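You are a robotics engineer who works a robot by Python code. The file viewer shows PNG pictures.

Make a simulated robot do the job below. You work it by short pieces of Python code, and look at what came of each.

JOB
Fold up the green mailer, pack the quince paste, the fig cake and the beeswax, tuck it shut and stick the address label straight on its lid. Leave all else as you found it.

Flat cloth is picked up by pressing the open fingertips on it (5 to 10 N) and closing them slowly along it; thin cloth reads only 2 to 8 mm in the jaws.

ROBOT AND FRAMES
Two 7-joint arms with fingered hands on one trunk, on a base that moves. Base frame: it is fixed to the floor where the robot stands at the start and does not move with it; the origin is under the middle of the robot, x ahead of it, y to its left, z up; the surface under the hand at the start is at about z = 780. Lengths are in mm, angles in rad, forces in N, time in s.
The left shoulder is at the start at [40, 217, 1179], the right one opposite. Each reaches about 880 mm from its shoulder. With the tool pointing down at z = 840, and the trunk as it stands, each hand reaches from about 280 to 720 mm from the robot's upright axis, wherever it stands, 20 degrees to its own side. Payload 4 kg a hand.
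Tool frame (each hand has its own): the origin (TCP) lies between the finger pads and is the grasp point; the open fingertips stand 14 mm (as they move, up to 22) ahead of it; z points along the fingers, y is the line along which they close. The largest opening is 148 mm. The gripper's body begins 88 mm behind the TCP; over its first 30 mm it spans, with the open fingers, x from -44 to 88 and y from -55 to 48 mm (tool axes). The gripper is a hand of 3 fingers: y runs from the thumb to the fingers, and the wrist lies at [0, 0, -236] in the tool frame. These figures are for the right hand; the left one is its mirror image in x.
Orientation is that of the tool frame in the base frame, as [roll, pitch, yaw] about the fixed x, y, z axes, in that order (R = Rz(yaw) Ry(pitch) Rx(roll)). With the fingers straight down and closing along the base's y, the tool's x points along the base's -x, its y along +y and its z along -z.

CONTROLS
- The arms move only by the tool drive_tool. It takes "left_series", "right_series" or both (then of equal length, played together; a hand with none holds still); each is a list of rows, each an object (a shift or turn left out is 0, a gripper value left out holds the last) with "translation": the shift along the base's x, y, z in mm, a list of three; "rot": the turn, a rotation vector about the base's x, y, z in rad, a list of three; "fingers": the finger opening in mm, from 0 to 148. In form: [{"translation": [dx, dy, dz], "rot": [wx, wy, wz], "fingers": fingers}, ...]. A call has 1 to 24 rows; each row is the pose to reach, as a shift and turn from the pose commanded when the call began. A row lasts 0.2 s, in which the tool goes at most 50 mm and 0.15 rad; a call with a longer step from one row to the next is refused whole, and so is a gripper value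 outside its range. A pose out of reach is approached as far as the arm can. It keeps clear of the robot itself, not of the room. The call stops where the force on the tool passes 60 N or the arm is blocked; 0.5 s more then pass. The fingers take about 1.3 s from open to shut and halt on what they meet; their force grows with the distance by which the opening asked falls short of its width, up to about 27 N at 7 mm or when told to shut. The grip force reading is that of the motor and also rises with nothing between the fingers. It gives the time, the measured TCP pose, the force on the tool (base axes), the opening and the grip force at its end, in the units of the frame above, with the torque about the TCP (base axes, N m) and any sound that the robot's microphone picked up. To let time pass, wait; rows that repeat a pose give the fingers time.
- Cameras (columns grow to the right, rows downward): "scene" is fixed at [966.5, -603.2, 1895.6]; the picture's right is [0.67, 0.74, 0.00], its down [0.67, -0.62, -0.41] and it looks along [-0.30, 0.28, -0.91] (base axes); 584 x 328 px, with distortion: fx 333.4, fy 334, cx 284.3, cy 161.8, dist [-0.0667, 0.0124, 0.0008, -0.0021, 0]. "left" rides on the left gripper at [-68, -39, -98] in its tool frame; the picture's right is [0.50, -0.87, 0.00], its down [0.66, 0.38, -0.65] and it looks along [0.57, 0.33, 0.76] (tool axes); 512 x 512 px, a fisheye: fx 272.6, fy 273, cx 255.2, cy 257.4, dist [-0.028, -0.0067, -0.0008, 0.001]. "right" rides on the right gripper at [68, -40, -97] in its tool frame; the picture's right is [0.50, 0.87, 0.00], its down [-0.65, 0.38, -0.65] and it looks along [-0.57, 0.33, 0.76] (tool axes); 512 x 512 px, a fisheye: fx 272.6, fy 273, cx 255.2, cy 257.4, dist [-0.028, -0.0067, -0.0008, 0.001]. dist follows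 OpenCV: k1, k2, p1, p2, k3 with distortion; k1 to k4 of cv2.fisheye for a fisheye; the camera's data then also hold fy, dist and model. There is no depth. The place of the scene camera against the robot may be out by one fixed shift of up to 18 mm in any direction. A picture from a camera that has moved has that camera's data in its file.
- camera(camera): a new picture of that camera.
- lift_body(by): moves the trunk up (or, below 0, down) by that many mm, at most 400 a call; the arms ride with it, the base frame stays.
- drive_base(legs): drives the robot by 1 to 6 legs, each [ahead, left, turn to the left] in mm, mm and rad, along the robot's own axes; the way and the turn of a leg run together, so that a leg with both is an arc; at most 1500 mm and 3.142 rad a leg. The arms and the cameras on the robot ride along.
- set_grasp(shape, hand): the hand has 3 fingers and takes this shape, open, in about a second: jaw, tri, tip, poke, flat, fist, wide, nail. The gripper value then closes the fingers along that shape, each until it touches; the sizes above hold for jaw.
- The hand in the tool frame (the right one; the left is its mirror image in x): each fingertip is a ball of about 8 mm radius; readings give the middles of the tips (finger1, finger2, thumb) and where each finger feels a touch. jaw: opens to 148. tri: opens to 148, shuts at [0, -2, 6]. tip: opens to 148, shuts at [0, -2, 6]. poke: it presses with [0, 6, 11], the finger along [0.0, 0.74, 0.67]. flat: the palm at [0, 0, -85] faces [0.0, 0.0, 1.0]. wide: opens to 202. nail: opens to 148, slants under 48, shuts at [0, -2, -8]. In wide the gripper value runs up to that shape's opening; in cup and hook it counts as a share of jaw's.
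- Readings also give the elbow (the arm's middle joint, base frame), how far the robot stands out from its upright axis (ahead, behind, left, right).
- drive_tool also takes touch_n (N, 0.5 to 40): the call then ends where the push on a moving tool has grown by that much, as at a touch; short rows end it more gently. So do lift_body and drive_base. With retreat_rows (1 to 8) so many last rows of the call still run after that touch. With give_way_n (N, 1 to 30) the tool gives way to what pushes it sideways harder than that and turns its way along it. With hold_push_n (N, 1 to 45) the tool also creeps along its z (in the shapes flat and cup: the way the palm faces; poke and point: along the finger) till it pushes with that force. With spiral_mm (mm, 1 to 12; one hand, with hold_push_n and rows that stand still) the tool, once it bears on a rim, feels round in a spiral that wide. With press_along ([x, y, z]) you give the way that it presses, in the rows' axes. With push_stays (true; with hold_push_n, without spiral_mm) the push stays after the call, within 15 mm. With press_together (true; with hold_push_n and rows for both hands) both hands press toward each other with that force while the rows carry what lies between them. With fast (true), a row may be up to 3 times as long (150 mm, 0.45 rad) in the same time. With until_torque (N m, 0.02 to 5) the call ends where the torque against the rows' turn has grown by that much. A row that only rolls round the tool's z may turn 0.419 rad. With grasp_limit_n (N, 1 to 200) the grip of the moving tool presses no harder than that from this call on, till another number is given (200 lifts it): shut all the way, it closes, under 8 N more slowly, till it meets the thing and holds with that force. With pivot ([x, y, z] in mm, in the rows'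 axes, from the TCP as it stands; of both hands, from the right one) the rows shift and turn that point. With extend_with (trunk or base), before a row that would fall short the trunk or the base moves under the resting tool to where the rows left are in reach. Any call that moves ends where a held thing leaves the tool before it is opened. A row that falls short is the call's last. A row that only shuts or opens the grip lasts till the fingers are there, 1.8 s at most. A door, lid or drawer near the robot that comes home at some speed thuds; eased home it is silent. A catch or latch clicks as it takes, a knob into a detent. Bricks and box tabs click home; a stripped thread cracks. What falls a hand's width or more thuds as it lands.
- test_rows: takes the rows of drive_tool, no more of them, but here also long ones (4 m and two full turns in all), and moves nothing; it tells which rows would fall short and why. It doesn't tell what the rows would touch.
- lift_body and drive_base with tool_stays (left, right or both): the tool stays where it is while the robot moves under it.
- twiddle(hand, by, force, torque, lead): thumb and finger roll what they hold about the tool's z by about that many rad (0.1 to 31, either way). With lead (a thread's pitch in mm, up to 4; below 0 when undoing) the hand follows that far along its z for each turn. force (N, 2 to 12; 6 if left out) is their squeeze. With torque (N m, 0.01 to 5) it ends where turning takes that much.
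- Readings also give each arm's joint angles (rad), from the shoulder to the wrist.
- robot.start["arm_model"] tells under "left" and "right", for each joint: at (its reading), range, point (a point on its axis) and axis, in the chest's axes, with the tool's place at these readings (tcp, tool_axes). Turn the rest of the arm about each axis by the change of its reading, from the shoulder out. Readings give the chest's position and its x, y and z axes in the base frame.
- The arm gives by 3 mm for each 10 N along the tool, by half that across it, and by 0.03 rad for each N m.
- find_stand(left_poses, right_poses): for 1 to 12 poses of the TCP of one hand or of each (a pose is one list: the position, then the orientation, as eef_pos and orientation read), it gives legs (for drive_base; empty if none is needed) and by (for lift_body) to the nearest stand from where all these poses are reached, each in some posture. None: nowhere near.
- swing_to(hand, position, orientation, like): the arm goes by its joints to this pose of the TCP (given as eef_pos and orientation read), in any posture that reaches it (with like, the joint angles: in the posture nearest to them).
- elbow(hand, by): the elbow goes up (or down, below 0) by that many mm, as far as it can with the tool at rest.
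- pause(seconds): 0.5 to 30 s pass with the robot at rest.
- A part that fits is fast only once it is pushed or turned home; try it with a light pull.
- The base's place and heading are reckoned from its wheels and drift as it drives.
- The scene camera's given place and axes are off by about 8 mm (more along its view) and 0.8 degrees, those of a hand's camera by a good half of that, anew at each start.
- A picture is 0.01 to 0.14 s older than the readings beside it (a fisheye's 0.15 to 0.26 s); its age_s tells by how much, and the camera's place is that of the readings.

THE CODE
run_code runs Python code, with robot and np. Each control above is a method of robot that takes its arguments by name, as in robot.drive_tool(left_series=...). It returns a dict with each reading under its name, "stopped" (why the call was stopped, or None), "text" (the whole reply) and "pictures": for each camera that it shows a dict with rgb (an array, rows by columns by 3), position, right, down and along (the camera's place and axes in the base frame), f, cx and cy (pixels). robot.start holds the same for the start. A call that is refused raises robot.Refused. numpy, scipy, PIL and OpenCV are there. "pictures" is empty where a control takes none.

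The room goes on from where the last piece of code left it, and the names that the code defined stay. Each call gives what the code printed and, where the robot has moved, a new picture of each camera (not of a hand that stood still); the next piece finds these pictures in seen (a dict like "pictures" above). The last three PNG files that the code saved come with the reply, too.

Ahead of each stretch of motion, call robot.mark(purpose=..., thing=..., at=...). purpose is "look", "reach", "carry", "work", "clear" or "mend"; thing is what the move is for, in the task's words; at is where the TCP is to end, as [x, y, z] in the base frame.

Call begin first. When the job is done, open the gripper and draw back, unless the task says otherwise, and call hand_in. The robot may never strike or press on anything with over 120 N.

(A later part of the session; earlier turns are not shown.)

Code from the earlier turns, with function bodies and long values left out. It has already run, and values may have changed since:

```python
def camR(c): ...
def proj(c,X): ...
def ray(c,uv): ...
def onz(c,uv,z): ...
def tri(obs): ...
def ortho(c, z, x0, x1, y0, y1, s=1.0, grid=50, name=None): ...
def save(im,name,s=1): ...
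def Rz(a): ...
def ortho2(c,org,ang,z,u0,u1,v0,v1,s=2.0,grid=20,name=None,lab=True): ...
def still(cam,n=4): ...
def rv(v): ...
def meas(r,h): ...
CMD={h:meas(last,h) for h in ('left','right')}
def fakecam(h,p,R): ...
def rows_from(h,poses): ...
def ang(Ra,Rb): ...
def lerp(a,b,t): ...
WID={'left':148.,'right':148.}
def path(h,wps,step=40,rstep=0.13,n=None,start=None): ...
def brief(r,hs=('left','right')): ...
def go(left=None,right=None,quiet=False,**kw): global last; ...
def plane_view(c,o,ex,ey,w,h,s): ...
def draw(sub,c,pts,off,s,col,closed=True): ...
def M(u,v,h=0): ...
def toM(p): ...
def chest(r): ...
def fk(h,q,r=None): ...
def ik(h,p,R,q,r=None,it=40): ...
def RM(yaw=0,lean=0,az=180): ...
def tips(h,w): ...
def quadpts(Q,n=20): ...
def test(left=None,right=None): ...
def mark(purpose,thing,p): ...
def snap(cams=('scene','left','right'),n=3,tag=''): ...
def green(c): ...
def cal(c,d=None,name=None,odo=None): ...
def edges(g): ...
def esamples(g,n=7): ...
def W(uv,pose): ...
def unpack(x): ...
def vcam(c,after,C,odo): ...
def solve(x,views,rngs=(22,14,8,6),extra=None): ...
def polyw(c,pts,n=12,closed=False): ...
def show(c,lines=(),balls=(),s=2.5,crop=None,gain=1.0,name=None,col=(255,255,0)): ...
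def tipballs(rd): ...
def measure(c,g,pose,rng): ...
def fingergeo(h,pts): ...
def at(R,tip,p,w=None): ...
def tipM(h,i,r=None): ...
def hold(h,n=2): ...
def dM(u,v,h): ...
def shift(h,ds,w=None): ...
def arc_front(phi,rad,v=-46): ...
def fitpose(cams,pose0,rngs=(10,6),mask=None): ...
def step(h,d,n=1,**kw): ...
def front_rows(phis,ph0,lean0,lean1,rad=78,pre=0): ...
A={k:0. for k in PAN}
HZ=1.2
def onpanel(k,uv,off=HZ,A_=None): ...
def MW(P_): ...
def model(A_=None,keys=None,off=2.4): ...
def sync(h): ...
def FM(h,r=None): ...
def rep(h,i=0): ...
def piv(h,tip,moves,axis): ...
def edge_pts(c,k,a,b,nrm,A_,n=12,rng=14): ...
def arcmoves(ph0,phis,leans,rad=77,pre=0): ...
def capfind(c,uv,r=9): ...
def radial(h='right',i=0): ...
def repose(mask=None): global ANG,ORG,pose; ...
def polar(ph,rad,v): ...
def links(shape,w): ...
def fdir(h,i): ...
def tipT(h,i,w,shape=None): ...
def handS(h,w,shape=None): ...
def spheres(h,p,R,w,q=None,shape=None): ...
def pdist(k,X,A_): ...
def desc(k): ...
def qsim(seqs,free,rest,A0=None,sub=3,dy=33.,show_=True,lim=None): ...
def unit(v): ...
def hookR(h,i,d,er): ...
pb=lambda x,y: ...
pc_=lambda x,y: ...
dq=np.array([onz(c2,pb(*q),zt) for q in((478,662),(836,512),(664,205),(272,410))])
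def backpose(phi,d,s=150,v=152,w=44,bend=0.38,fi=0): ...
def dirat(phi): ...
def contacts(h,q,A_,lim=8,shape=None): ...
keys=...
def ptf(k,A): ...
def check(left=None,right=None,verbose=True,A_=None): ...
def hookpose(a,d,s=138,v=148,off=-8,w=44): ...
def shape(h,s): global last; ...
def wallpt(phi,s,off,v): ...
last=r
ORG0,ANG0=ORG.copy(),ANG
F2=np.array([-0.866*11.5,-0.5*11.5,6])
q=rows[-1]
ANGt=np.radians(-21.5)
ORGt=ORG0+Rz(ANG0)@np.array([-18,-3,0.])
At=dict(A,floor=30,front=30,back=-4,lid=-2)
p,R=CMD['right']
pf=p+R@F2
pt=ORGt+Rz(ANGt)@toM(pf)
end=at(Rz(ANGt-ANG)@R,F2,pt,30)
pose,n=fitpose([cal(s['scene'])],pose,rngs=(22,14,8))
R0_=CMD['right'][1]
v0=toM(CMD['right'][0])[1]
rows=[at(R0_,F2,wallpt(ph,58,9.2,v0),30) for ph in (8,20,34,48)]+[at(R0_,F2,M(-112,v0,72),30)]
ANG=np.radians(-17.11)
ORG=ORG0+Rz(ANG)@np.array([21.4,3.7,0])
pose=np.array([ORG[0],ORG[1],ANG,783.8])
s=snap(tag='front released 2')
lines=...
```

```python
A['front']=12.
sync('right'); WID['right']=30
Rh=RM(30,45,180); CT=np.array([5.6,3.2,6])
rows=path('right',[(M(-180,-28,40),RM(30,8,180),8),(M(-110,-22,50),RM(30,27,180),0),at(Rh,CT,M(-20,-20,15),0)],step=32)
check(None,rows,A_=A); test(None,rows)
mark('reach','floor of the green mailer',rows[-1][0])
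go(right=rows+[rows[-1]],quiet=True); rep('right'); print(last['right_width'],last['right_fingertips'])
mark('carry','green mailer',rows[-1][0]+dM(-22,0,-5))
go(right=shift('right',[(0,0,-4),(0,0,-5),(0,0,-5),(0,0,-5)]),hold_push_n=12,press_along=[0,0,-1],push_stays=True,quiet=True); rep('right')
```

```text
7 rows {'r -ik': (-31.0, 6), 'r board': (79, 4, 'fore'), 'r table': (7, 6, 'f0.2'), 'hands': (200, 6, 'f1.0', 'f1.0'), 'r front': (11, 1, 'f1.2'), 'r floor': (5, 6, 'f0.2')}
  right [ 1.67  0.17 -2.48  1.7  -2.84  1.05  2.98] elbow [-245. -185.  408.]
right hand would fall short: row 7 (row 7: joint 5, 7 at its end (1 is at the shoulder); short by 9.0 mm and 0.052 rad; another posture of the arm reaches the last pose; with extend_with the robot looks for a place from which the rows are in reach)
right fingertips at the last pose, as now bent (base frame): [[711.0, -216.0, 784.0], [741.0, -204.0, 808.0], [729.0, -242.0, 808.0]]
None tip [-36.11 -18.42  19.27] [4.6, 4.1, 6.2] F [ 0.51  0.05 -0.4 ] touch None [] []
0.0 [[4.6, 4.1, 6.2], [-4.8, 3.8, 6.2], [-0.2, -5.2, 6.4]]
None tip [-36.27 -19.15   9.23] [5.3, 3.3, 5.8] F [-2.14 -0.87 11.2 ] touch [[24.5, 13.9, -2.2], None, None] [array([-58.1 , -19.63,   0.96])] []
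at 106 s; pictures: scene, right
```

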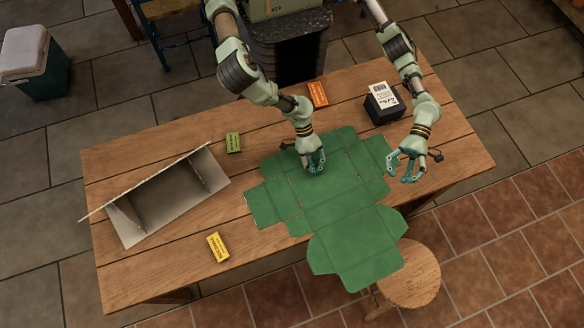

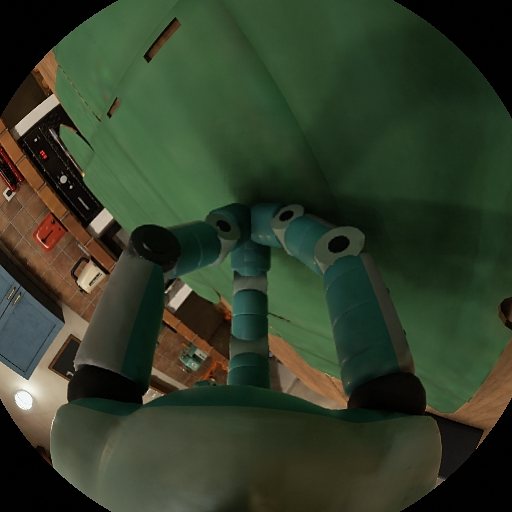

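```python
sync('right'); print(last['right_joint angles'],toM(last['right_elbow']))
p,R=CMD['right']; d=toM(p-R[:,2])-toM(p); print('d',d)
for yaw,lean,az in ((30,36,180),(40,38,195),(50,40,205),(60,40,210),(15,38,165)):
    q=at(RM(yaw,lean,az),CT,M(-22,-15,11),0); print(yaw,lean,az); check(None,path('right',[q],step=15,rstep=0.05))
print(robot.test_rows(right_series=rows_from('right',shift('right',[(-8,0,0),(-16,0,0),(-22,0,0)])))['text'])
```

```text
[1.698, 0.162, -2.496, 1.735, -2.868, 1.016, 2.986] [-244.24 -183.7   418.  ]
d [-0.65  0.01  0.76]
30 36 180
2 rows {'r -ik': (-0.0, 0), 'r table': (2, 0, 'f0.2'), 'hands': (190, 1, 'f1.0', 'f1.0')}
  right [ 1.71  0.14 -2.49  1.6  -2.61  0.83  2.86] elbow [-246. -172.  424.]
40 38 195
5 rows {'r -ik': (-1.7, 0), 'r table': (1, 0, 'f0.2'), 'hands': (201, 4, 'f1.0', 'f1.0')}
  right [ 1.7   0.24 -2.49  1.63 -2.78  0.66  2.89] elbow [-253. -207.  419.]
50 40 205
8 rows {'r -ik': (-10.7, 2), 'r table': (1, 0, 'f0.2'), 'hands': (207, 0, 'f1.0', 'f1.0'), 'r board': (96, 7, 'fore')}
  right [ 1.61  0.38 -2.34  1.62 -2.79  0.58  2.6 ] elbow [-267. -252.  390.]
60 40 210
11 rows {'r -ik': (-13.9, 2), 'r table': (1, 0, 'f0.2'), 'hands': (208, 0, 'f1.0', 'f1.0'), 'r board': (89, 10, 'fore')}
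  right [ 1.61  0.4  -2.34  1.6  -2.74  0.48  2.43] elbow [-270. -259.  389.]
15 38 165
6 rows {'r -ik': (-0.0, 0), 'r table': (1, 0, 'f0.2'), 'hands': (181, 5, 'f1.0', 'palm')}
  right [ 1.68  0.07 -2.45  1.56 -2.56  1.07  2.94] elbow [-242. -145.  414.]
right hand would fall short: row 1, 2, 3 (row 1: joint 5, 7 at its end (1 is at the shoulder); short by 9.0 mm and 0.017 rad; another posture of the arm reaches the last pose; with extend_with the robot looks for a place from which the rows are in reach)
right fingertips at the last pose, as now bent (base frame): [[687.0, -209.0, 785.0], [694.0, -206.0, 791.0], [691.0, -215.0, 790.0]]
at 106 s; pictures: scene
```

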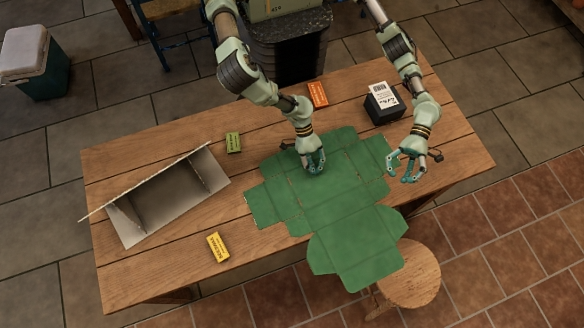

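```python
mark('reach','back wall of the green mailer',CMD['right'][0])
r=robot.lift_body(by=-110,tool_stays='both'); last=r; brief(r)
sync('left'); sync('right')
print(last['right_joint angles'],toM(last['right_elbow']),last['left_joint angles'],toM(last['left_elbow']),last['chest position'])
rep('right')
print(robot.test_rows(right_series=rows_from('right',shift('right',[(-8,0,0),(-16,0,0),(-22,0,0)])))['text'])
```

```text
t 108.3 stopped: the arm was blocked (the scanner: something stands in the trunk's way); the commanded pose is now the measured one
  left [949.2, -79.8, 933.3] [-1.952, -0.65, -2.495] F [-0.9, 0.5, 0.2] T [-0.01, -0.02, 0.02] w 46.7 g 0.1
  right [708.9, -214.3, 798.3] [-2.73, 0.603, -2.784] F [-0.4, -0.4, 13.0] T [0.08, 0.29, -0.02] w 0.0 g 26.8
  | right_still pressing with: 12
  | right_touch: [[22.9, 14.0, -2.3], -, -]
  | stops so far: 1
  | stopped: the arm was blocked (the scanner: something stands in the trunk's way); the commanded pose is now the measured one
[1.855, 0.173, -2.499, 1.84, -2.766, 0.991, 2.976] [-253.95 -186.81  413.2 ] [1.042, 0.433, -0.693, 1.038, -1.775, 0.833, -0.318] [-261.45  432.    182.9 ] [182.6, 76.6, 1117.2]
the arm was blocked (the scanner: something stands in the trunk's way); the commanded pose is now the measured one tip [-35.53 -18.96   8.93] [4.5, 3.0, 6.4] F [-0.26 -0.5  13.  ] touch [[22.9, 14.0, -2.3], None, None] [array([-57.42, -18.74,   1.44])] []
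every row is in reach
right fingertips at the last pose, as now bent (base frame): [[687.0, -208.0, 785.0], [695.0, -206.0, 790.0], [691.0, -215.0, 790.0]]
at 108 s; pictures: scene
```

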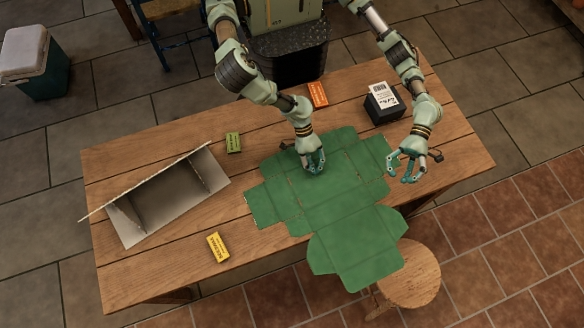

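```python
def repose(mask=None,guess=(0,0),rngs=(10,6)):
    global pose,ORG,ANG
    s=snap(['scene']); p0=pose.copy(); p0[:2]+=dM(guess[0],guess[1],0)[:2]
    pz,n=fitpose([cal(s['scene'])],p0,rngs=rngs,mask=mask); d=toM(np.r_[pz[:2],781])[:2]
    print('blank moved',d,np.degrees(pz[2]-ANG).round(2),n)
    if np.linalg.norm(pz[:2]-p0[:2])>30 or n[0]<25: raise RuntimeError('fit doubtful')
    pose=pz; ORG=np.array([pose[0],pose[1],781.0]); ANG=pose[2]
mark('carry','green mailer',CMD['right'][0]+dM(-22,-6,0))
go(right=shift('right',[(-7,-2,0),(-15,-4,0),(-22,-6,0),(-22,-6,0)]),hold_push_n=12,press_along=[0,0,-1],push_stays=True,quiet=True); rep('right')
repose(lambda p:p[0]>-80,guess=(-14,-4),rngs=(20,12,8)); print(toM(dq).round(),np.degrees(ANG)); rep('right')
```

```text
None tip [-54.38 -23.46   9.63] [4.5, 3.0, 6.4] F [ 5.29  1.85 12.3 ] touch [[23.1, 13.9, -2.4], None, None] [array([-76.37, -23.36,   1.96])] []
blank moved [-0.35 -0.23] 0.05 [137]
[[-203.  408.   74.]
 [-213.  291.   74.]
 [-108.  282.   74.]
 [ -99.  398.   74.]] -17.16257870958043
None tip [-54.05 -23.18   9.63] [4.5, 3.0, 6.4] F [ 5.29  1.84 12.3 ] touch [[23.1, 13.9, -2.4], None, None] [array([-76.04, -23.05,   1.96])] []
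at 109 s; pictures: scene, right
```

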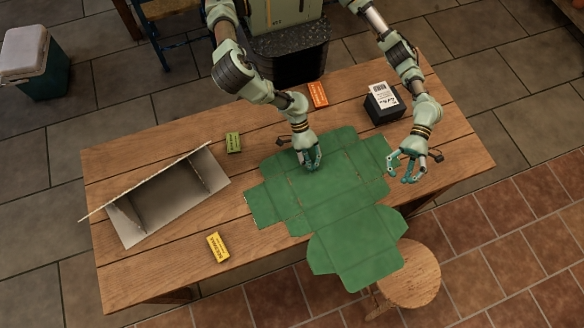

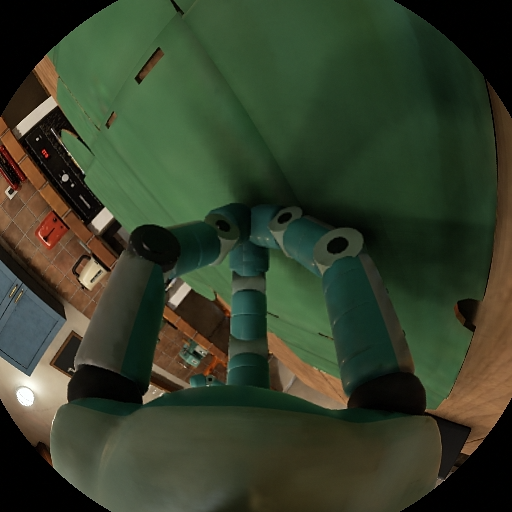

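```python
sync('right')
Rh=RM(30,31,180)
rows=path('right',[at(RM(30,36,180),CT,M(-42,-22,17),0),at(Rh,CT,M(-16,-18,13),0)],step=16,rstep=0.08)
mark('mend','floor of the green mailer',rows[-1][0])
go(right=rows,quiet=True); rep('right')
go(right=shift('right',[(0,0,-2),(0,0,-3.5),(0,0,-4),(0,0,-4),(0,0,-4)]),hold_push_n=8,press_along=[0,0,-1],push_stays=True,quiet=True); rep('right')
```

```text
None tip [-19.16 -20.05   8.35] [5.4, 3.2, 6.1] F [-1.31 -0.51  4.3 ] touch None [] []
None tip [-18.76 -19.44   9.14] [4.5, 3.1, 5.2] F [-2.19 -1.64  9.34] touch None [] []
at 112 s; pictures: scene, right
```

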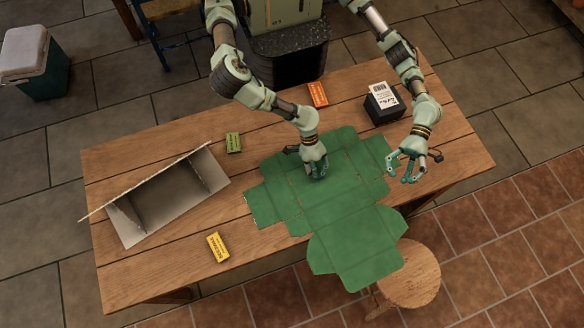

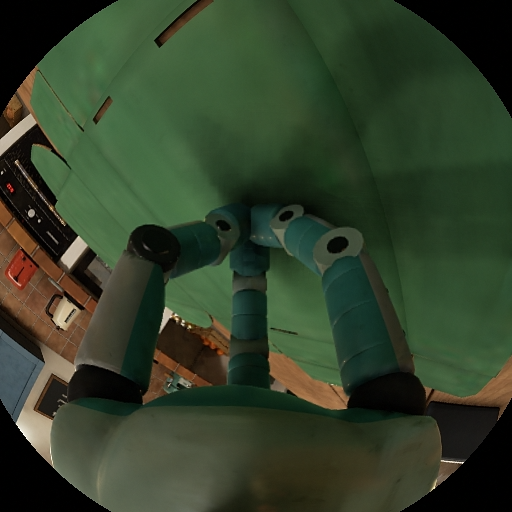

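```python
mark('carry','green mailer',CMD['right'][0]+dM(-24,-6,0))
go(right=shift('right',[(-6,-2,0),(-12,-3,0),(-12,-3,0),(-12,-3,0)]),hold_push_n=8,press_along=[0,0,-1],push_stays=True,quiet=True); rep('right')
repose(lambda p:p[0]>-80,guess=(-5,-1),rngs=(14,8)); rep('right')
```

```text
None tip [-29.02 -21.84   9.58] [4.2, 3.5, 5.3] F [2.98 0.34 7.45] touch None [] []
blank moved [-0.15 -0.1 ] 0.0 [137]
None tip [-28.88 -21.74   9.58] [4.2, 3.5, 5.3] F [2.98 0.34 7.45] touch None [] []
at 113 s; pictures: scene, right
```

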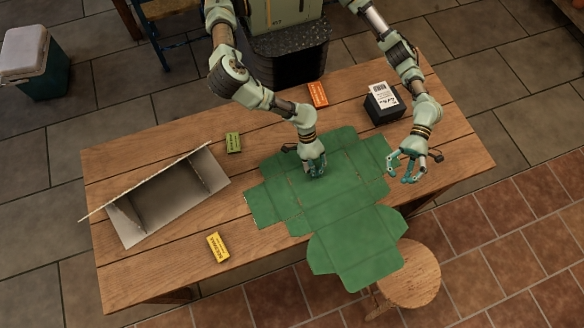

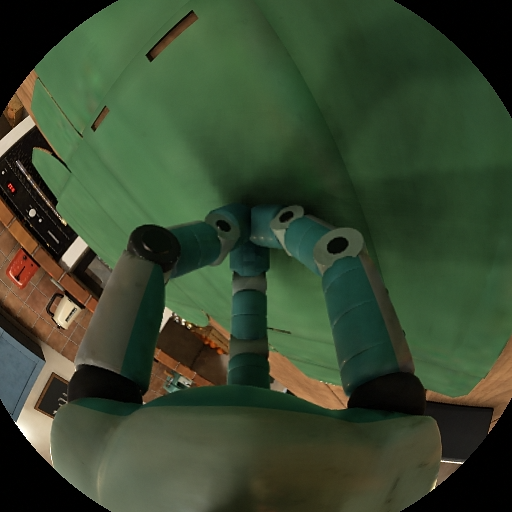

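```python
def nailR(h,i,az,lean,beta=0,baz=180):
    """finger i outward toward azimuth az; wrist leaning that way by lean and toward baz by beta"""
    o=np.array([np.cos(np.radians(az)),np.sin(np.radians(az)),0]); b=np.array([np.cos(np.radians(baz)),np.sin(np.radians(baz)),0])
    d=np.array([0,0,1.])*np.cos(np.radians(lean))+o*np.sin(np.radians(lean)); er=o*np.cos(np.radians(lean))-np.array([0,0,1.])*np.sin(np.radians(lean))
    Q=rv(np.cross([0,0,1.],b)*np.radians(beta))
    return hookR(h,i,Q@d,Q@er)
sync('left'); WID['left']=44
MTL=np.array([-34.0,19.5,1.2])
for beta in (8,12,16):
    R1=nailR('left',0,90,15,beta); R2=nailR('left',0,90,25,beta)
    pre=path('left',[at(R1,MTL,M(100,222,50),64),at(R1,MTL,M(100,211,10),64)],step=30)
    arc=[at(R2,MTL,M(100,123+76*np.cos(np.radians(e)),7+76*np.sin(np.radians(e))),64) for e in (0,30,60)]
    print(beta); check(pre+arc,None); test(pre+arc); print(contacts('left',pre[-1],A,12))
```

```text
8
13 rows {'l -ik': (-4.5, 9), 'l disp': (69, 0, 'fore'), 'l table': (-1, 10, 'f0.2'), 'hands': (113, 12, 'f1.1', 'f1.0')}
  left [ 1.49  0.01 -1.26  0.19 -1.95  1.57 -0.83] elbow [-211.  266.  317.]
left hand would fall short: row 10, 11 (row 10: the arm is stretched; short by 19.0 mm and 0.0 rad; another posture of the arm reaches the last pose; with extend_with the robot looks for a place from which the rows are in reach)
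left fingertips at the last pose, as now bent (base frame): [[889.0, -87.0, 867.0], [849.0, -118.0, 883.0], [898.0, -133.0, 890.0]]
['beL~f0.2 7', 'outL~f1.2 10']
12
13 rows {'l -ik': (-0.2, 9), 'l disp': (68, 0, 'fore'), 'l table': (-1, 10, 'f0.2'), 'hands': (110, 12, 'f1.1', 'f1.0')}
  left [ 1.43  0.17 -1.25  0.6  -2.01  1.48 -0.57] elbow [-209.  326.  295.]
every row is in reach
left fingertips at the last pose, as now bent (base frame): [[888.0, -87.0, 867.0], [847.0, -117.0, 880.0], [896.0, -132.0, 891.0]]
['beL~f0.2 7', 'outL~f1.2 8']
16
12 rows {'l -ik': (-0.3, 9), 'l disp': (69, 0, 'fore'), 'l table': (-1, 9, 'f0.2'), 'hands': (108, 11, 'f1.1', 'f1.0')}
  left [ 1.4   0.25 -1.25  0.79 -2.05  1.41 -0.45] elbow [-212.  353.  283.]
every row is in reach
left fingertips at the last pose, as now bent (base frame): [[887.0, -87.0, 867.0], [846.0, -116.0, 878.0], [894.0, -131.0, 892.0]]
['beL~f0.2 7', 'outL~f1.2 5']
at 113 s; pictures: scene
```

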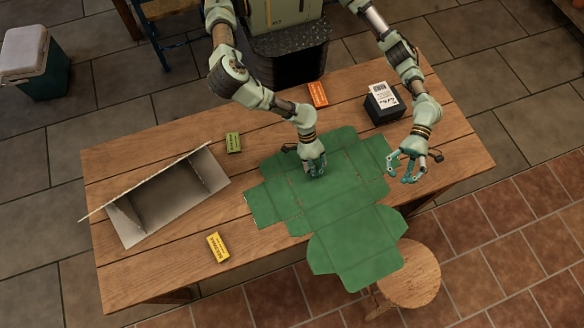

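```python
sync('right')
R1=nailR('left',0,90,15,13)
pre=path('left',[at(R1,MTL,M(103,222,50),64),at(R1,MTL,M(103,212,13),64)],step=30)
pr=path('right',[at(RM(30,34,180),CT,M(-24,-20,16),0),at(RM(30,37,180),CT,M(-14,-18,13),0)],n=4)
check(pre,pr,A_=A)
mark('reach','back-left ear of the green mailer',pre[-1][0])
go(pre+[pre[-1]],pr,quiet=True); rep('left'); rep('right'); print(last['left_fingertips'],last['left_width'])
mark('work','hold the green mailer down',CMD['right'][0])
go(right=shift('right',[(0,0,-4),(0,0,-6),(0,0,-7),(0,0,-7)]),hold_push_n=30,press_along=[0,0,-1],push_stays=True,quiet=True); rep('right')
s=snap(tag='pre ear')
show(cal(s['left']),model(),tipballs(s['read']),name='a.png',gain=1.6);
```

```text
9 rows {'l -ik': (-0.2, 8), 'l disp': (69, 0, 'fore'), 'l table': (5, 8, 'f0.2'), 'r -ik': (-0.2, 2), 'r table': (4, 0, 'f0.2'), 'r floor': (2, 0, 'f0.2'), 'hands': (127, 8, 'f1.0', 'f1.0'), 'l beL': (10, 8, 'f0.2'), 'l outL': (10, 8, 'f1.2')}
  left [ 1.37  0.18 -1.33  0.58 -2.1   1.42 -0.54] elbow [-213.  330.  270.]
  right [ 1.78  0.24 -2.34  1.68 -2.54  0.96  2.64] elbow [-254. -207.  391.]
None tip [104.61 212.14  14.39] [-34.6, 20.2, 0.9] F [ 0.18 -0.26 -0.1 ] touch None [] []
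None tip [-16.08 -18.78   9.34] [4.5, 2.6, 6.3] F [0.  0.  1.3] touch None [] []
[[-34.6, 20.2, 0.9], [33.9, 20.4, 0.9], [0.1, -39.9, 0.7]] 63.5
None tip [-17.95 -19.03  10.23] [3.5, 1.6, 3.1] F [-6.89 -2.44 29.2 ] touch [[22.2, 12.6, -3.2], None, None] [array([-39.11, -18.84,   2.32])] []
at 117 s; pictures: scene, right, left, a.png
```

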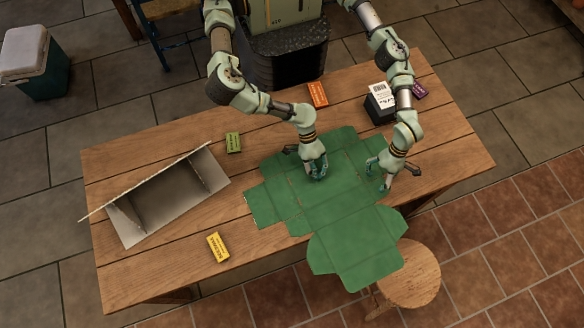

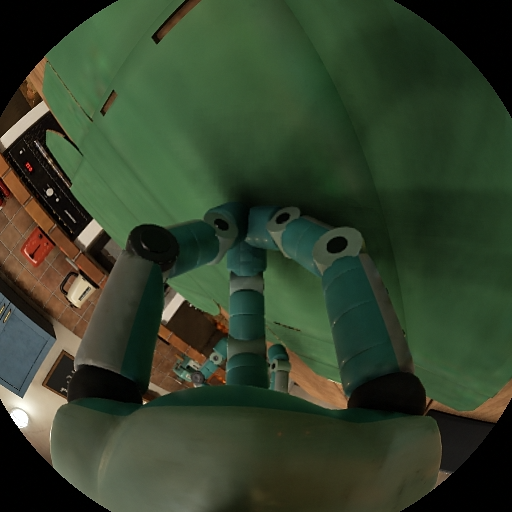

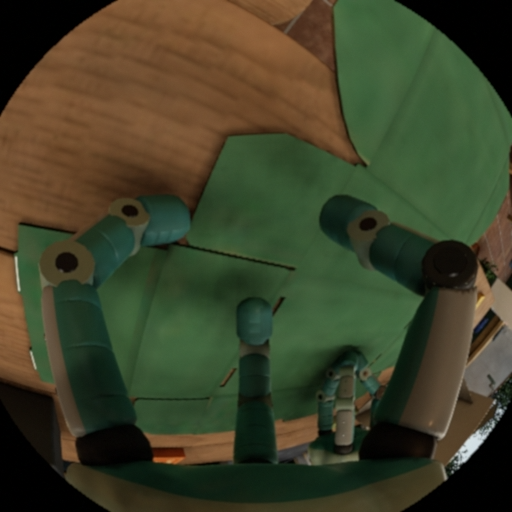

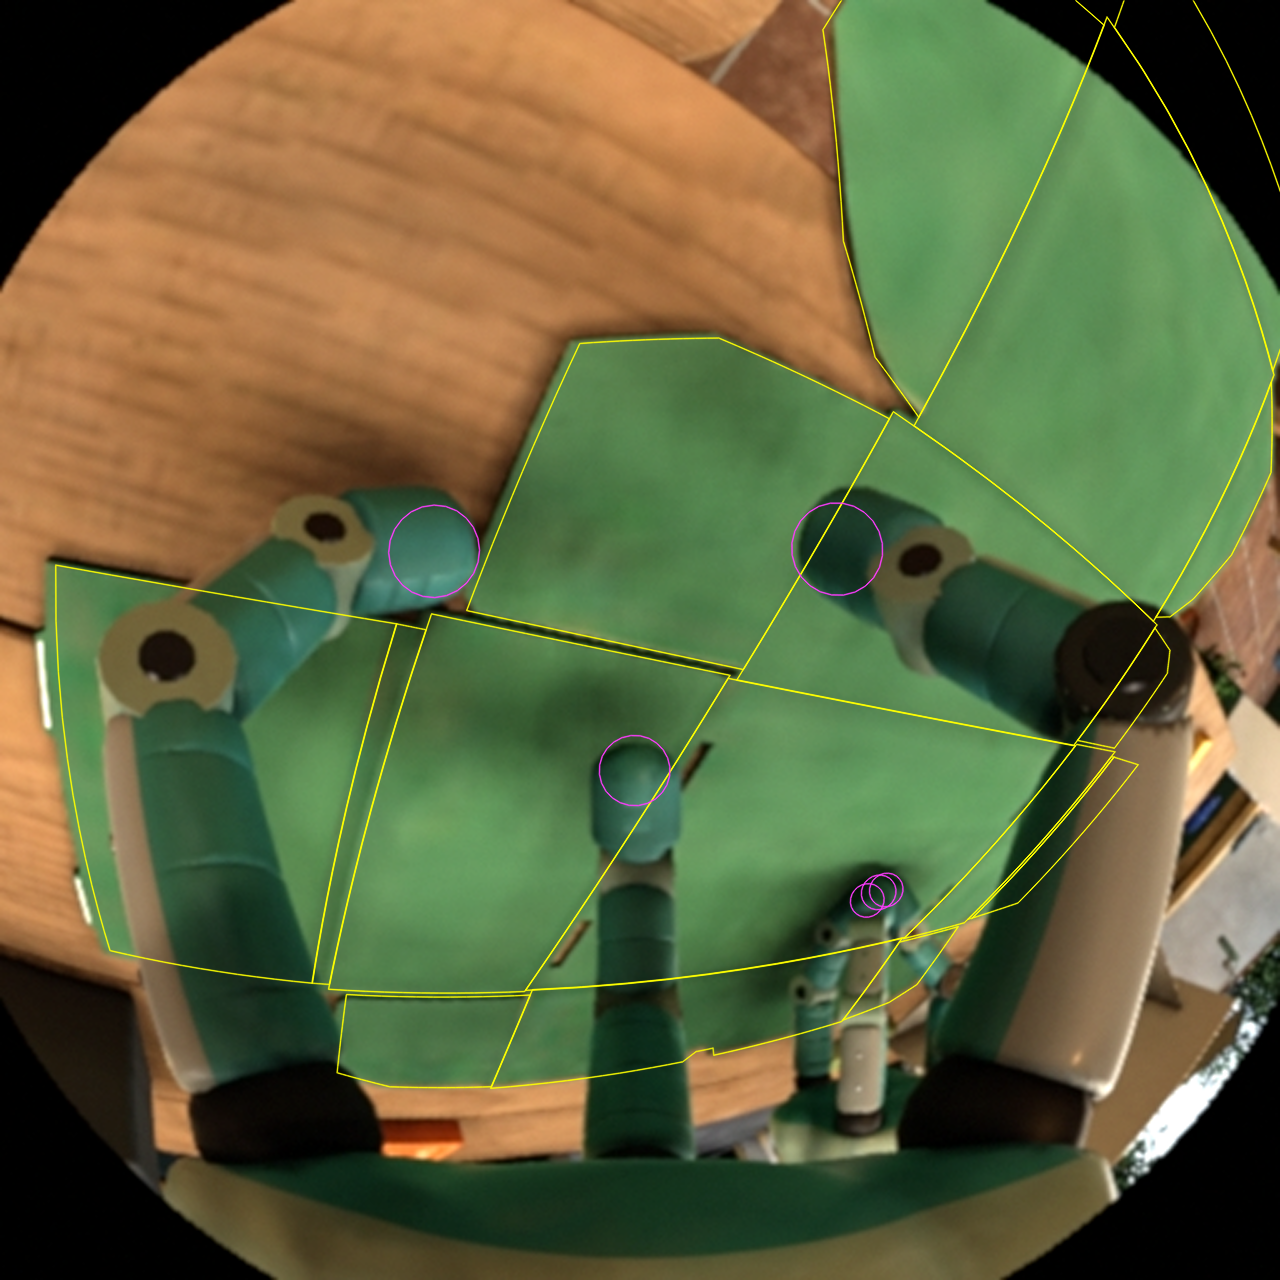

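```python
sync('left')
BC=np.array([-38.0,22.0,2.2]); ax=(-1,0,0)
print(toM(piv('left',BC,[((0,0,0),10)],ax)[0][0]-236*piv('left',BC,[((0,0,0),10)],ax)[0][1][:,2]),toM(CMD['left'][0]-236*CMD['left'][1][:,2]))
rows=piv('left',BC,[((0,-1,-5),0),((0,-2,-7),0),((0,-4,-7),0),((0,-7,-7),0),((0,-10,-7),0),((0,-13,-7),0),((0,-15,-7),2),((0,-16.5,-7),6),((0,-16.5,-7),10),((0,-16.5,-7),10),((0,-16.5,-7),10)],ax)
mark('work','get under the back-left ear',rows[-1][0])
go(left=rows,hold_push_n=4,press_along=[0,0,-1],push_stays=True,quiet=True); rep('left'); print(FM('right'),last['left_wrist_force'])
```

```text
[ 47.66 276.39 241.99] [ 47.66 235.86 249.1 ]
None tip [103.9  203.82   7.76] [-37.0, 21.4, 1.2] F [-1.19  7.6   6.72] touch [[-33.6, 24.1, 9.3], None, None] [array([101.69, 198.96,   0.28])] []
[-5.13 -3.78 29.52] [0.8, 9.2, 6.2]
at 120 s; pictures: scene, left
```

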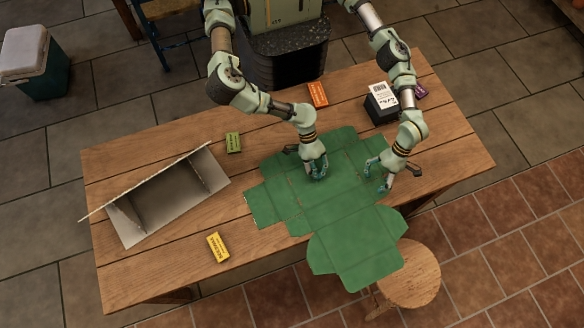

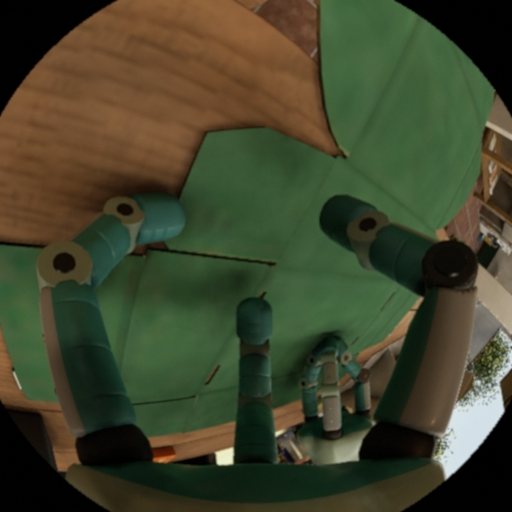

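```python
def radial2(h,H,o,i=0):
    p,R=meas(last,h); t=last.get(h+'_touch'); F=FM(h); o=np.asarray(o,float)
    if not t or t[i] is None: return None
    X=toM(p+R@np.array(t[i]))-H; a=X@o; ph=np.arctan2(X[2],a); fo=F@o
    return np.array([np.degrees(ph),np.hypot(a,X[2]),fo*np.cos(ph)+F[2]*np.sin(ph),fo*np.sin(ph)-F[2]*np.cos(ph)])
def naillift(h,NC,H,o,rc,steps,Ft,ph=0.,first=None):
    o=np.asarray(o,float); up=np.array([0,0,1.]); q=radial2(h,H,o)
    for k,(d,ft) in enumerate(zip(steps,Ft)):
        dr=float(np.clip((ft-q[2])/2.0,-1.5,2.5))+0.3 if q is not None else 0
        n=max(3,int(np.ceil(d/5))); mv=[]; off=np.zeros(3)
        if k==0 and first is not None: mv+=[(np.array(first)*0.5,0),(np.array(first),0)]; off=np.array(first,float)
        for t in list(np.linspace(0,1,n+1)[1:])+[1]:
            a=np.radians(ph+d*t); a0=np.radians(ph); rr=rc-dr*min(1,2*t)
            mv.append((off+o*(rr*np.cos(a)-rc*np.cos(a0))+up*(rr*np.sin(a)-rc*np.sin(a0)),0))
        go(**{h:piv(h,NC,mv,(0,0,1))},quiet=True); ph+=d; rc-=dr; q=radial2(h,H,o)
        print(ph,round(rc,1),q,last[h+'_fingertips'][0],last['stopped'])
        if q is None or q[2]<2.5: break
    return ph,rc,q
NC=np.array([-33.6,24.1,9.3]); H=np.array([0,123,1.2])
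mark('work','fold up the back-left ear',CMD['left'][0]+dM(0,-38,66))
res=naillift('left',NC,H,(0,1,0),70,[15,20,25],[9,9,9],first=(0,-0.5,3.5))
s=snap(tag='ear up')
lines=[]
for a in (30,45,60,75): lines+=model(dict(A,beL=a),['beL'])
show(cal(s['right']),lines,tipballs(s['read']),name='a.png',gain=1.6);
```

```text
15.0 69.0 [13.46 74.73 11.    0.37] [-35.4, 20.0, 1.4] None
35.0 69.7 [40.41 75.29  9.78 -0.21] [-33.2, 18.1, 1.0] None
60.0 69.7 [64.43 75.74  6.27  1.05] [-31.9, 19.1, 1.1] None
at 126 s; pictures: scene, left, a.png
```

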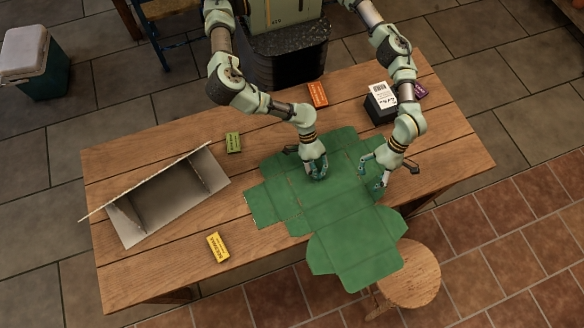

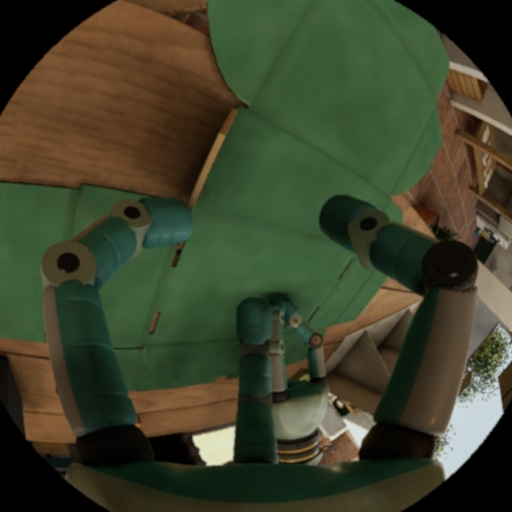

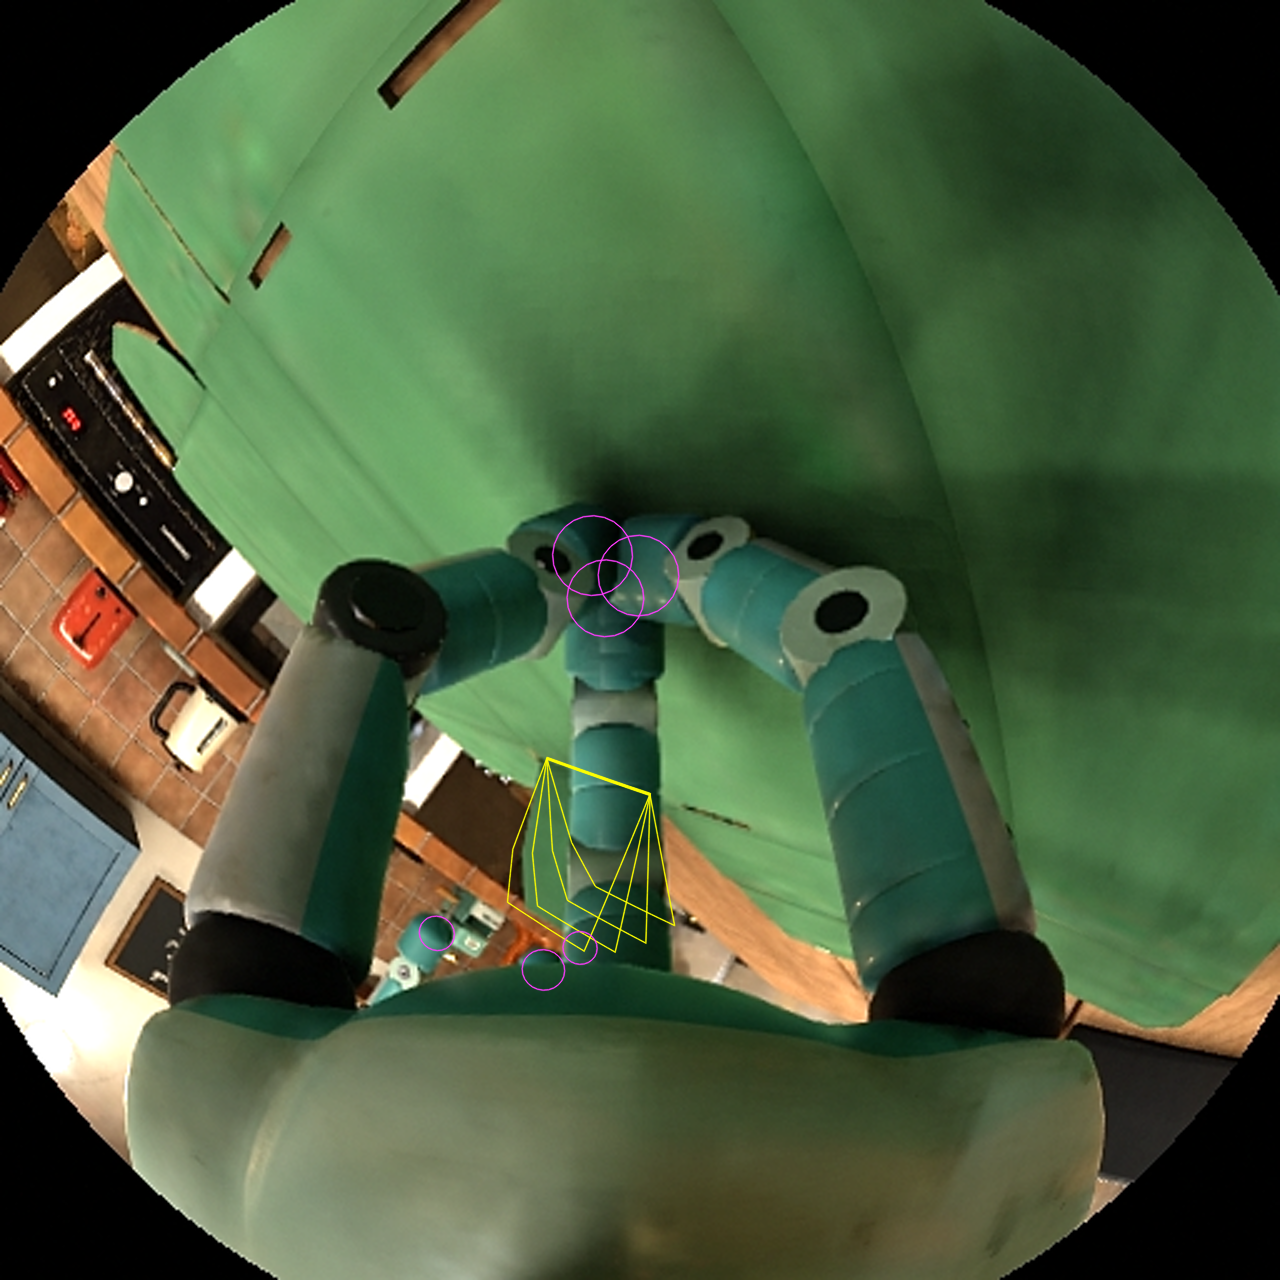

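```python
S=snap(tag='resume')
show(cal(S['scene']),model(),tipballs(last),s=3.5,crop=(150,20,480,300),name='a.png')
show(cal(S['left']),model(),tipballs(last),s=2,name='b.png')
show(cal(S['right']),model(),tipballs(last),s=2,name='c.png')
brief(last); print(last['left_joint_angles'] if 'left_joint_angles' in last else [k for k in last])
```

```text
t 125.7 stopped: None
  left [882.9, -114.7, 870.8] [-2.717, -0.244, -2.464] F [1.7, 3.3, 5.2] T [0.19, -0.09, 0.0] w 62.9 g 0.0
  right [728.2, -220.4, 796.4] [-2.783, 0.545, -2.818] F [-5.2, -1.2, 29.2] T [0.09, 0.39, 0.05] w 0.0 g 26.8
  | left_touch: [[-29.2, 17.6, 7.0], -, -]
  | right_still pressing with: 30
  | right_touch: [[21.3, 12.8, -2.8], -, -]
  | left joints allow a turn about the tool's z of: [2.443, -3.665]
  | stops so far: 1
['stopped', 'text', 'time_s', 'left_eef_pos', 'left_orientation', 'left_wrist_force', 'left_ft_torque', 'left_width', 'left_grip_force', 'left_shape', 'left_fingertips', 'left_touch', 'left_joint angles', 'left_elbow', 'right_eef_pos', 'right_orientation', 'right_wrist_force', 'right_still pressing with', 'right_ft_torque', 'right_width', 'right_grip_force', 'right_shape', 'right_fingertips', 'right_touch', 'right_joint angles', 'right_elbow', "left joints allow a turn about the tool's z of", 'trunk travel left (down, up)', 'robot x, y, heading', 'stands out', 'chest position', 'chest axes', 'stops so far', 'pictures']
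at 126 s; pictures: a.png, b.png, c.png
```

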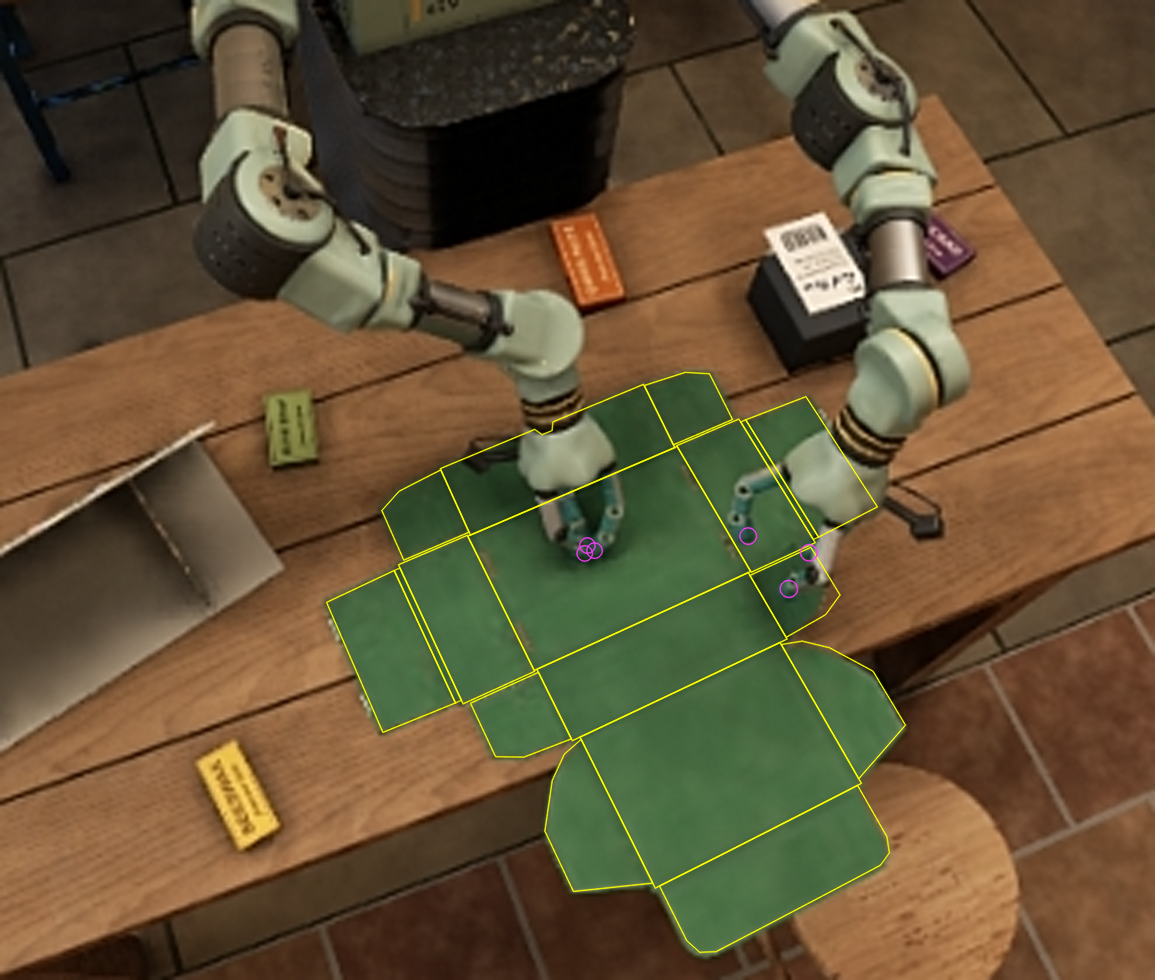

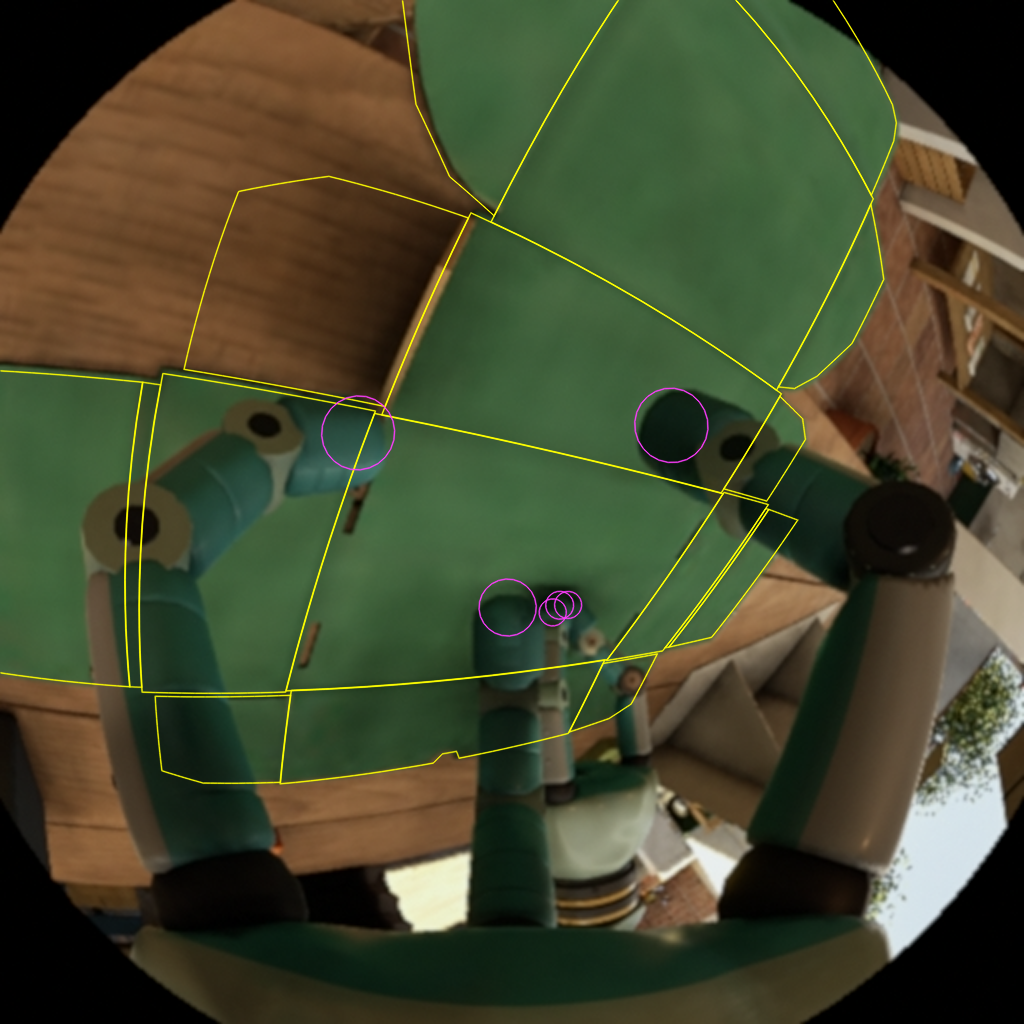

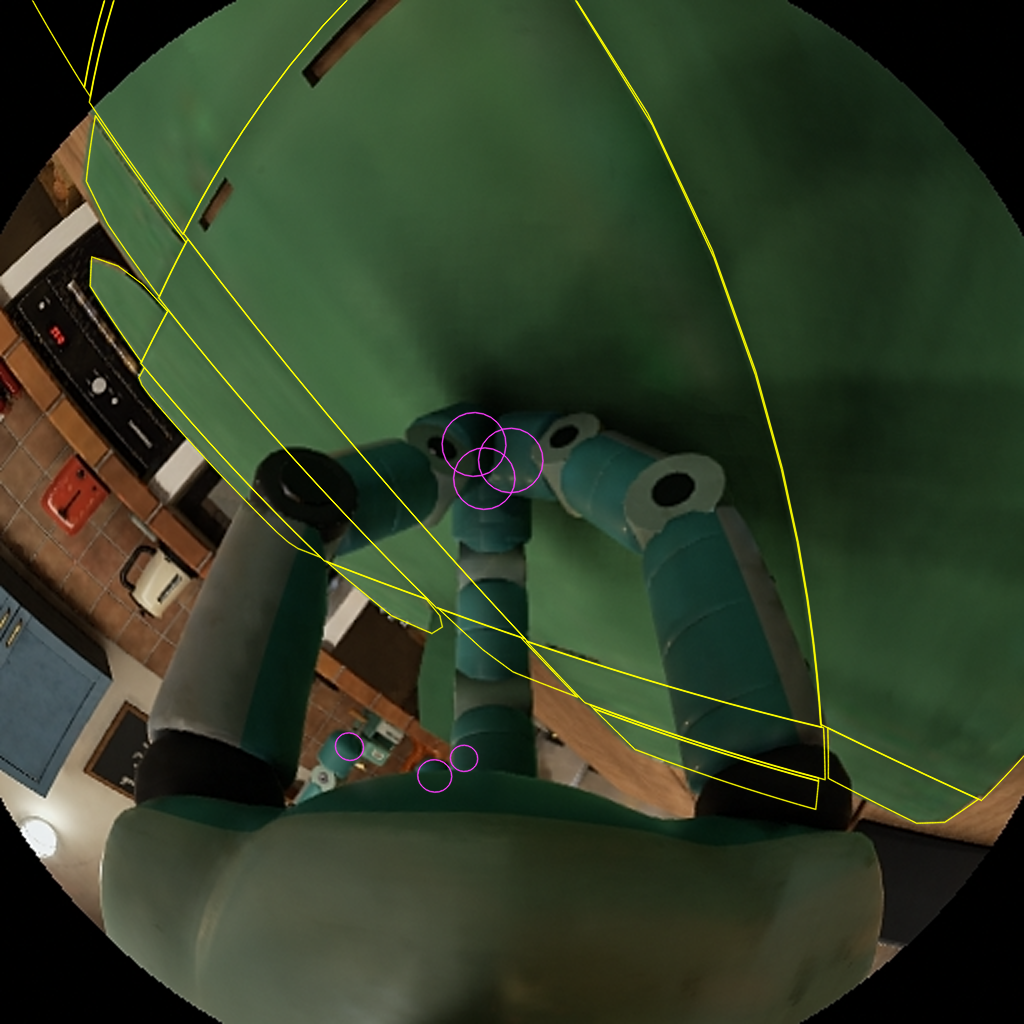

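```python
print(keys); rep('left'); print(radial2('left',np.array([102,123,1.2]),(0,1,0)))
PC=fdir('left',0)*3+[0,0,-8]
def earpose(phi,eps,gam,w,s=48,b=54,tilt=0):
    a=dict(A,back=phi,beL=eps); Re=ptf('beL',a)[0]; Pt=onpanel('beL',(80+s,123+b),HZ,a)
    d=Re[:,1]*np.cos(np.radians(gam))+Re[:,0]*np.sin(np.radians(gam)); n=Re[:,2]
    d2=d*np.cos(np.radians(tilt))+n*np.sin(np.radians(tilt)); er=-n*np.cos(np.radians(tilt))+d*np.sin(np.radians(tilt))
    return at(hookR('left',0,d2,er),PC,MW(Pt),w),a
for phi,eps,gam in[(0,58,-20),(15,58,-7),(30,58,6),(45,58,19),(60,58,32),(75,58,45),(90,58,55)]:
    q,a=earpose(phi,eps,gam,8); print(phi,toM(q[0]).round(),'wrist',toM(q[0]-236*q[1][:,2]).round(),contacts('left',q,a,8)); check(left=[q])
```

```text
[(14, (-0.68, 0.6, 0.4)), (30, (-0.64, 0.7, 0.32)), (50, (-0.56, 0.79, 0.25)), (70, (-0.45, 0.85, 0.27)), (90, (-0.3, 0.88, 0.36)), (110, (-0.12, 0.86, 0.48)), (123, (0, 0.8, 0.58))]
None tip [103.76 160.94  73.49] [-31.9, 19.1, 1.1] F [0.65 3.65 5.2 ] touch [[-29.2, 17.6, 7.0], None, None] [array([104.8 , 155.69,  69.52])] []
[64.43 75.74  6.27  1.05]
0 [131. 145.  42.] wrist [ 50. 263. 230.] ['beL~f0.2 -1']
1 rows {'l -ik': (-0.1, 0), 'l disp': (115, 0, 'fore'), 'l table': (26, 0, 'f0.1'), 'hands': (133, 0, 'f1.0', 'f1.0')}
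  left [ 1.31  0.18 -1.13  0.49 -1.93  1.2  -0.55] elbow [-220.  329.  256.]
15 [117. 145.  53.] wrist [ 38. 269. 238.] ['beL~f0.2 -1']
1 rows {'l -ik': (-0.1, 0), 'l disp': (110, 0, 'fore'), 'l table': (38, 0, 'f0.1'), 'hands': (129, 0, 'f1.0', 'f1.0')}
  left [ 1.29  0.27 -1.15  0.71 -1.94  1.2  -0.56] elbow [-225.  364.  248.]
30 [101. 145.  60.] wrist [ 22. 269. 245.] ['beL~f0.2 -1']
1 rows {'l -ik': (-0.1, 0), 'l disp': (107, 0, 'fore'), 'l table': (46, 0, 'f0.1'), 'hands': (126, 0, 'f1.0', 'f1.0')}
  left [ 1.27  0.34 -1.17  0.88 -1.96  1.2  -0.58] elbow [-230.  389.  245.]
45 [ 83. 145.  62.] wrist [  4. 263. 250.] ['beL~f0.2 -1']
1 rows {'l -ik': (-0.0, 0), 'l disp': (108, 0, 'fore'), 'l table': (52, 0, 'f0.1'), 'hands': (123, 0, 'f1.0', 'f1.0')}
  left [ 1.27  0.4  -1.22  1.03 -2.02  1.19 -0.57] elbow [-235.  409.  245.]
60 [ 66. 145.  60.] wrist [-19. 252. 253.] ['beL~f0.2 -1']
1 rows {'l -ik': (-0.1, 0), 'l disp': (114, 0, 'fore'), 'l table': (52, 0, 'f1.1'), 'hands': (120, 0, 'f1.1', 'f1.0')}
  left [ 1.28  0.44 -1.29  1.18 -2.11  1.19 -0.52] elbow [-238.  424.  248.]
75 [ 50. 146.  53.] wrist [-44. 235. 251.] ['beL~f0.2 -1']
1 rows {'l -ik': (-0.0, 0), 'l disp': (118, 0, 'fore'), 'l table': (43, 0, 'f1.1'), 'hands': (118, 0, 'f1.1', 'f1.0')}
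  left [ 1.3   0.47 -1.37  1.32 -2.23  1.2  -0.43] elbow [-240.  433.  253.]
90 [ 37. 147.  43.] wrist [-78. 218. 236.] ['beL~f0.2 -1', 'duL~cam -0']
1 rows {'l -ik': (-0.0, 0), 'l disp': (107, 0, 'body-122'), 'l table': (28, 0, 'f1.1'), 'hands': (103, 0, 'f2.0', 'f1.0')}
  left [ 1.31  0.5  -1.46  1.48 -2.44  1.18 -0.26] elbow [-243.  443.  253.]
at 126 s; pictures: none, as the robot has not moved
```

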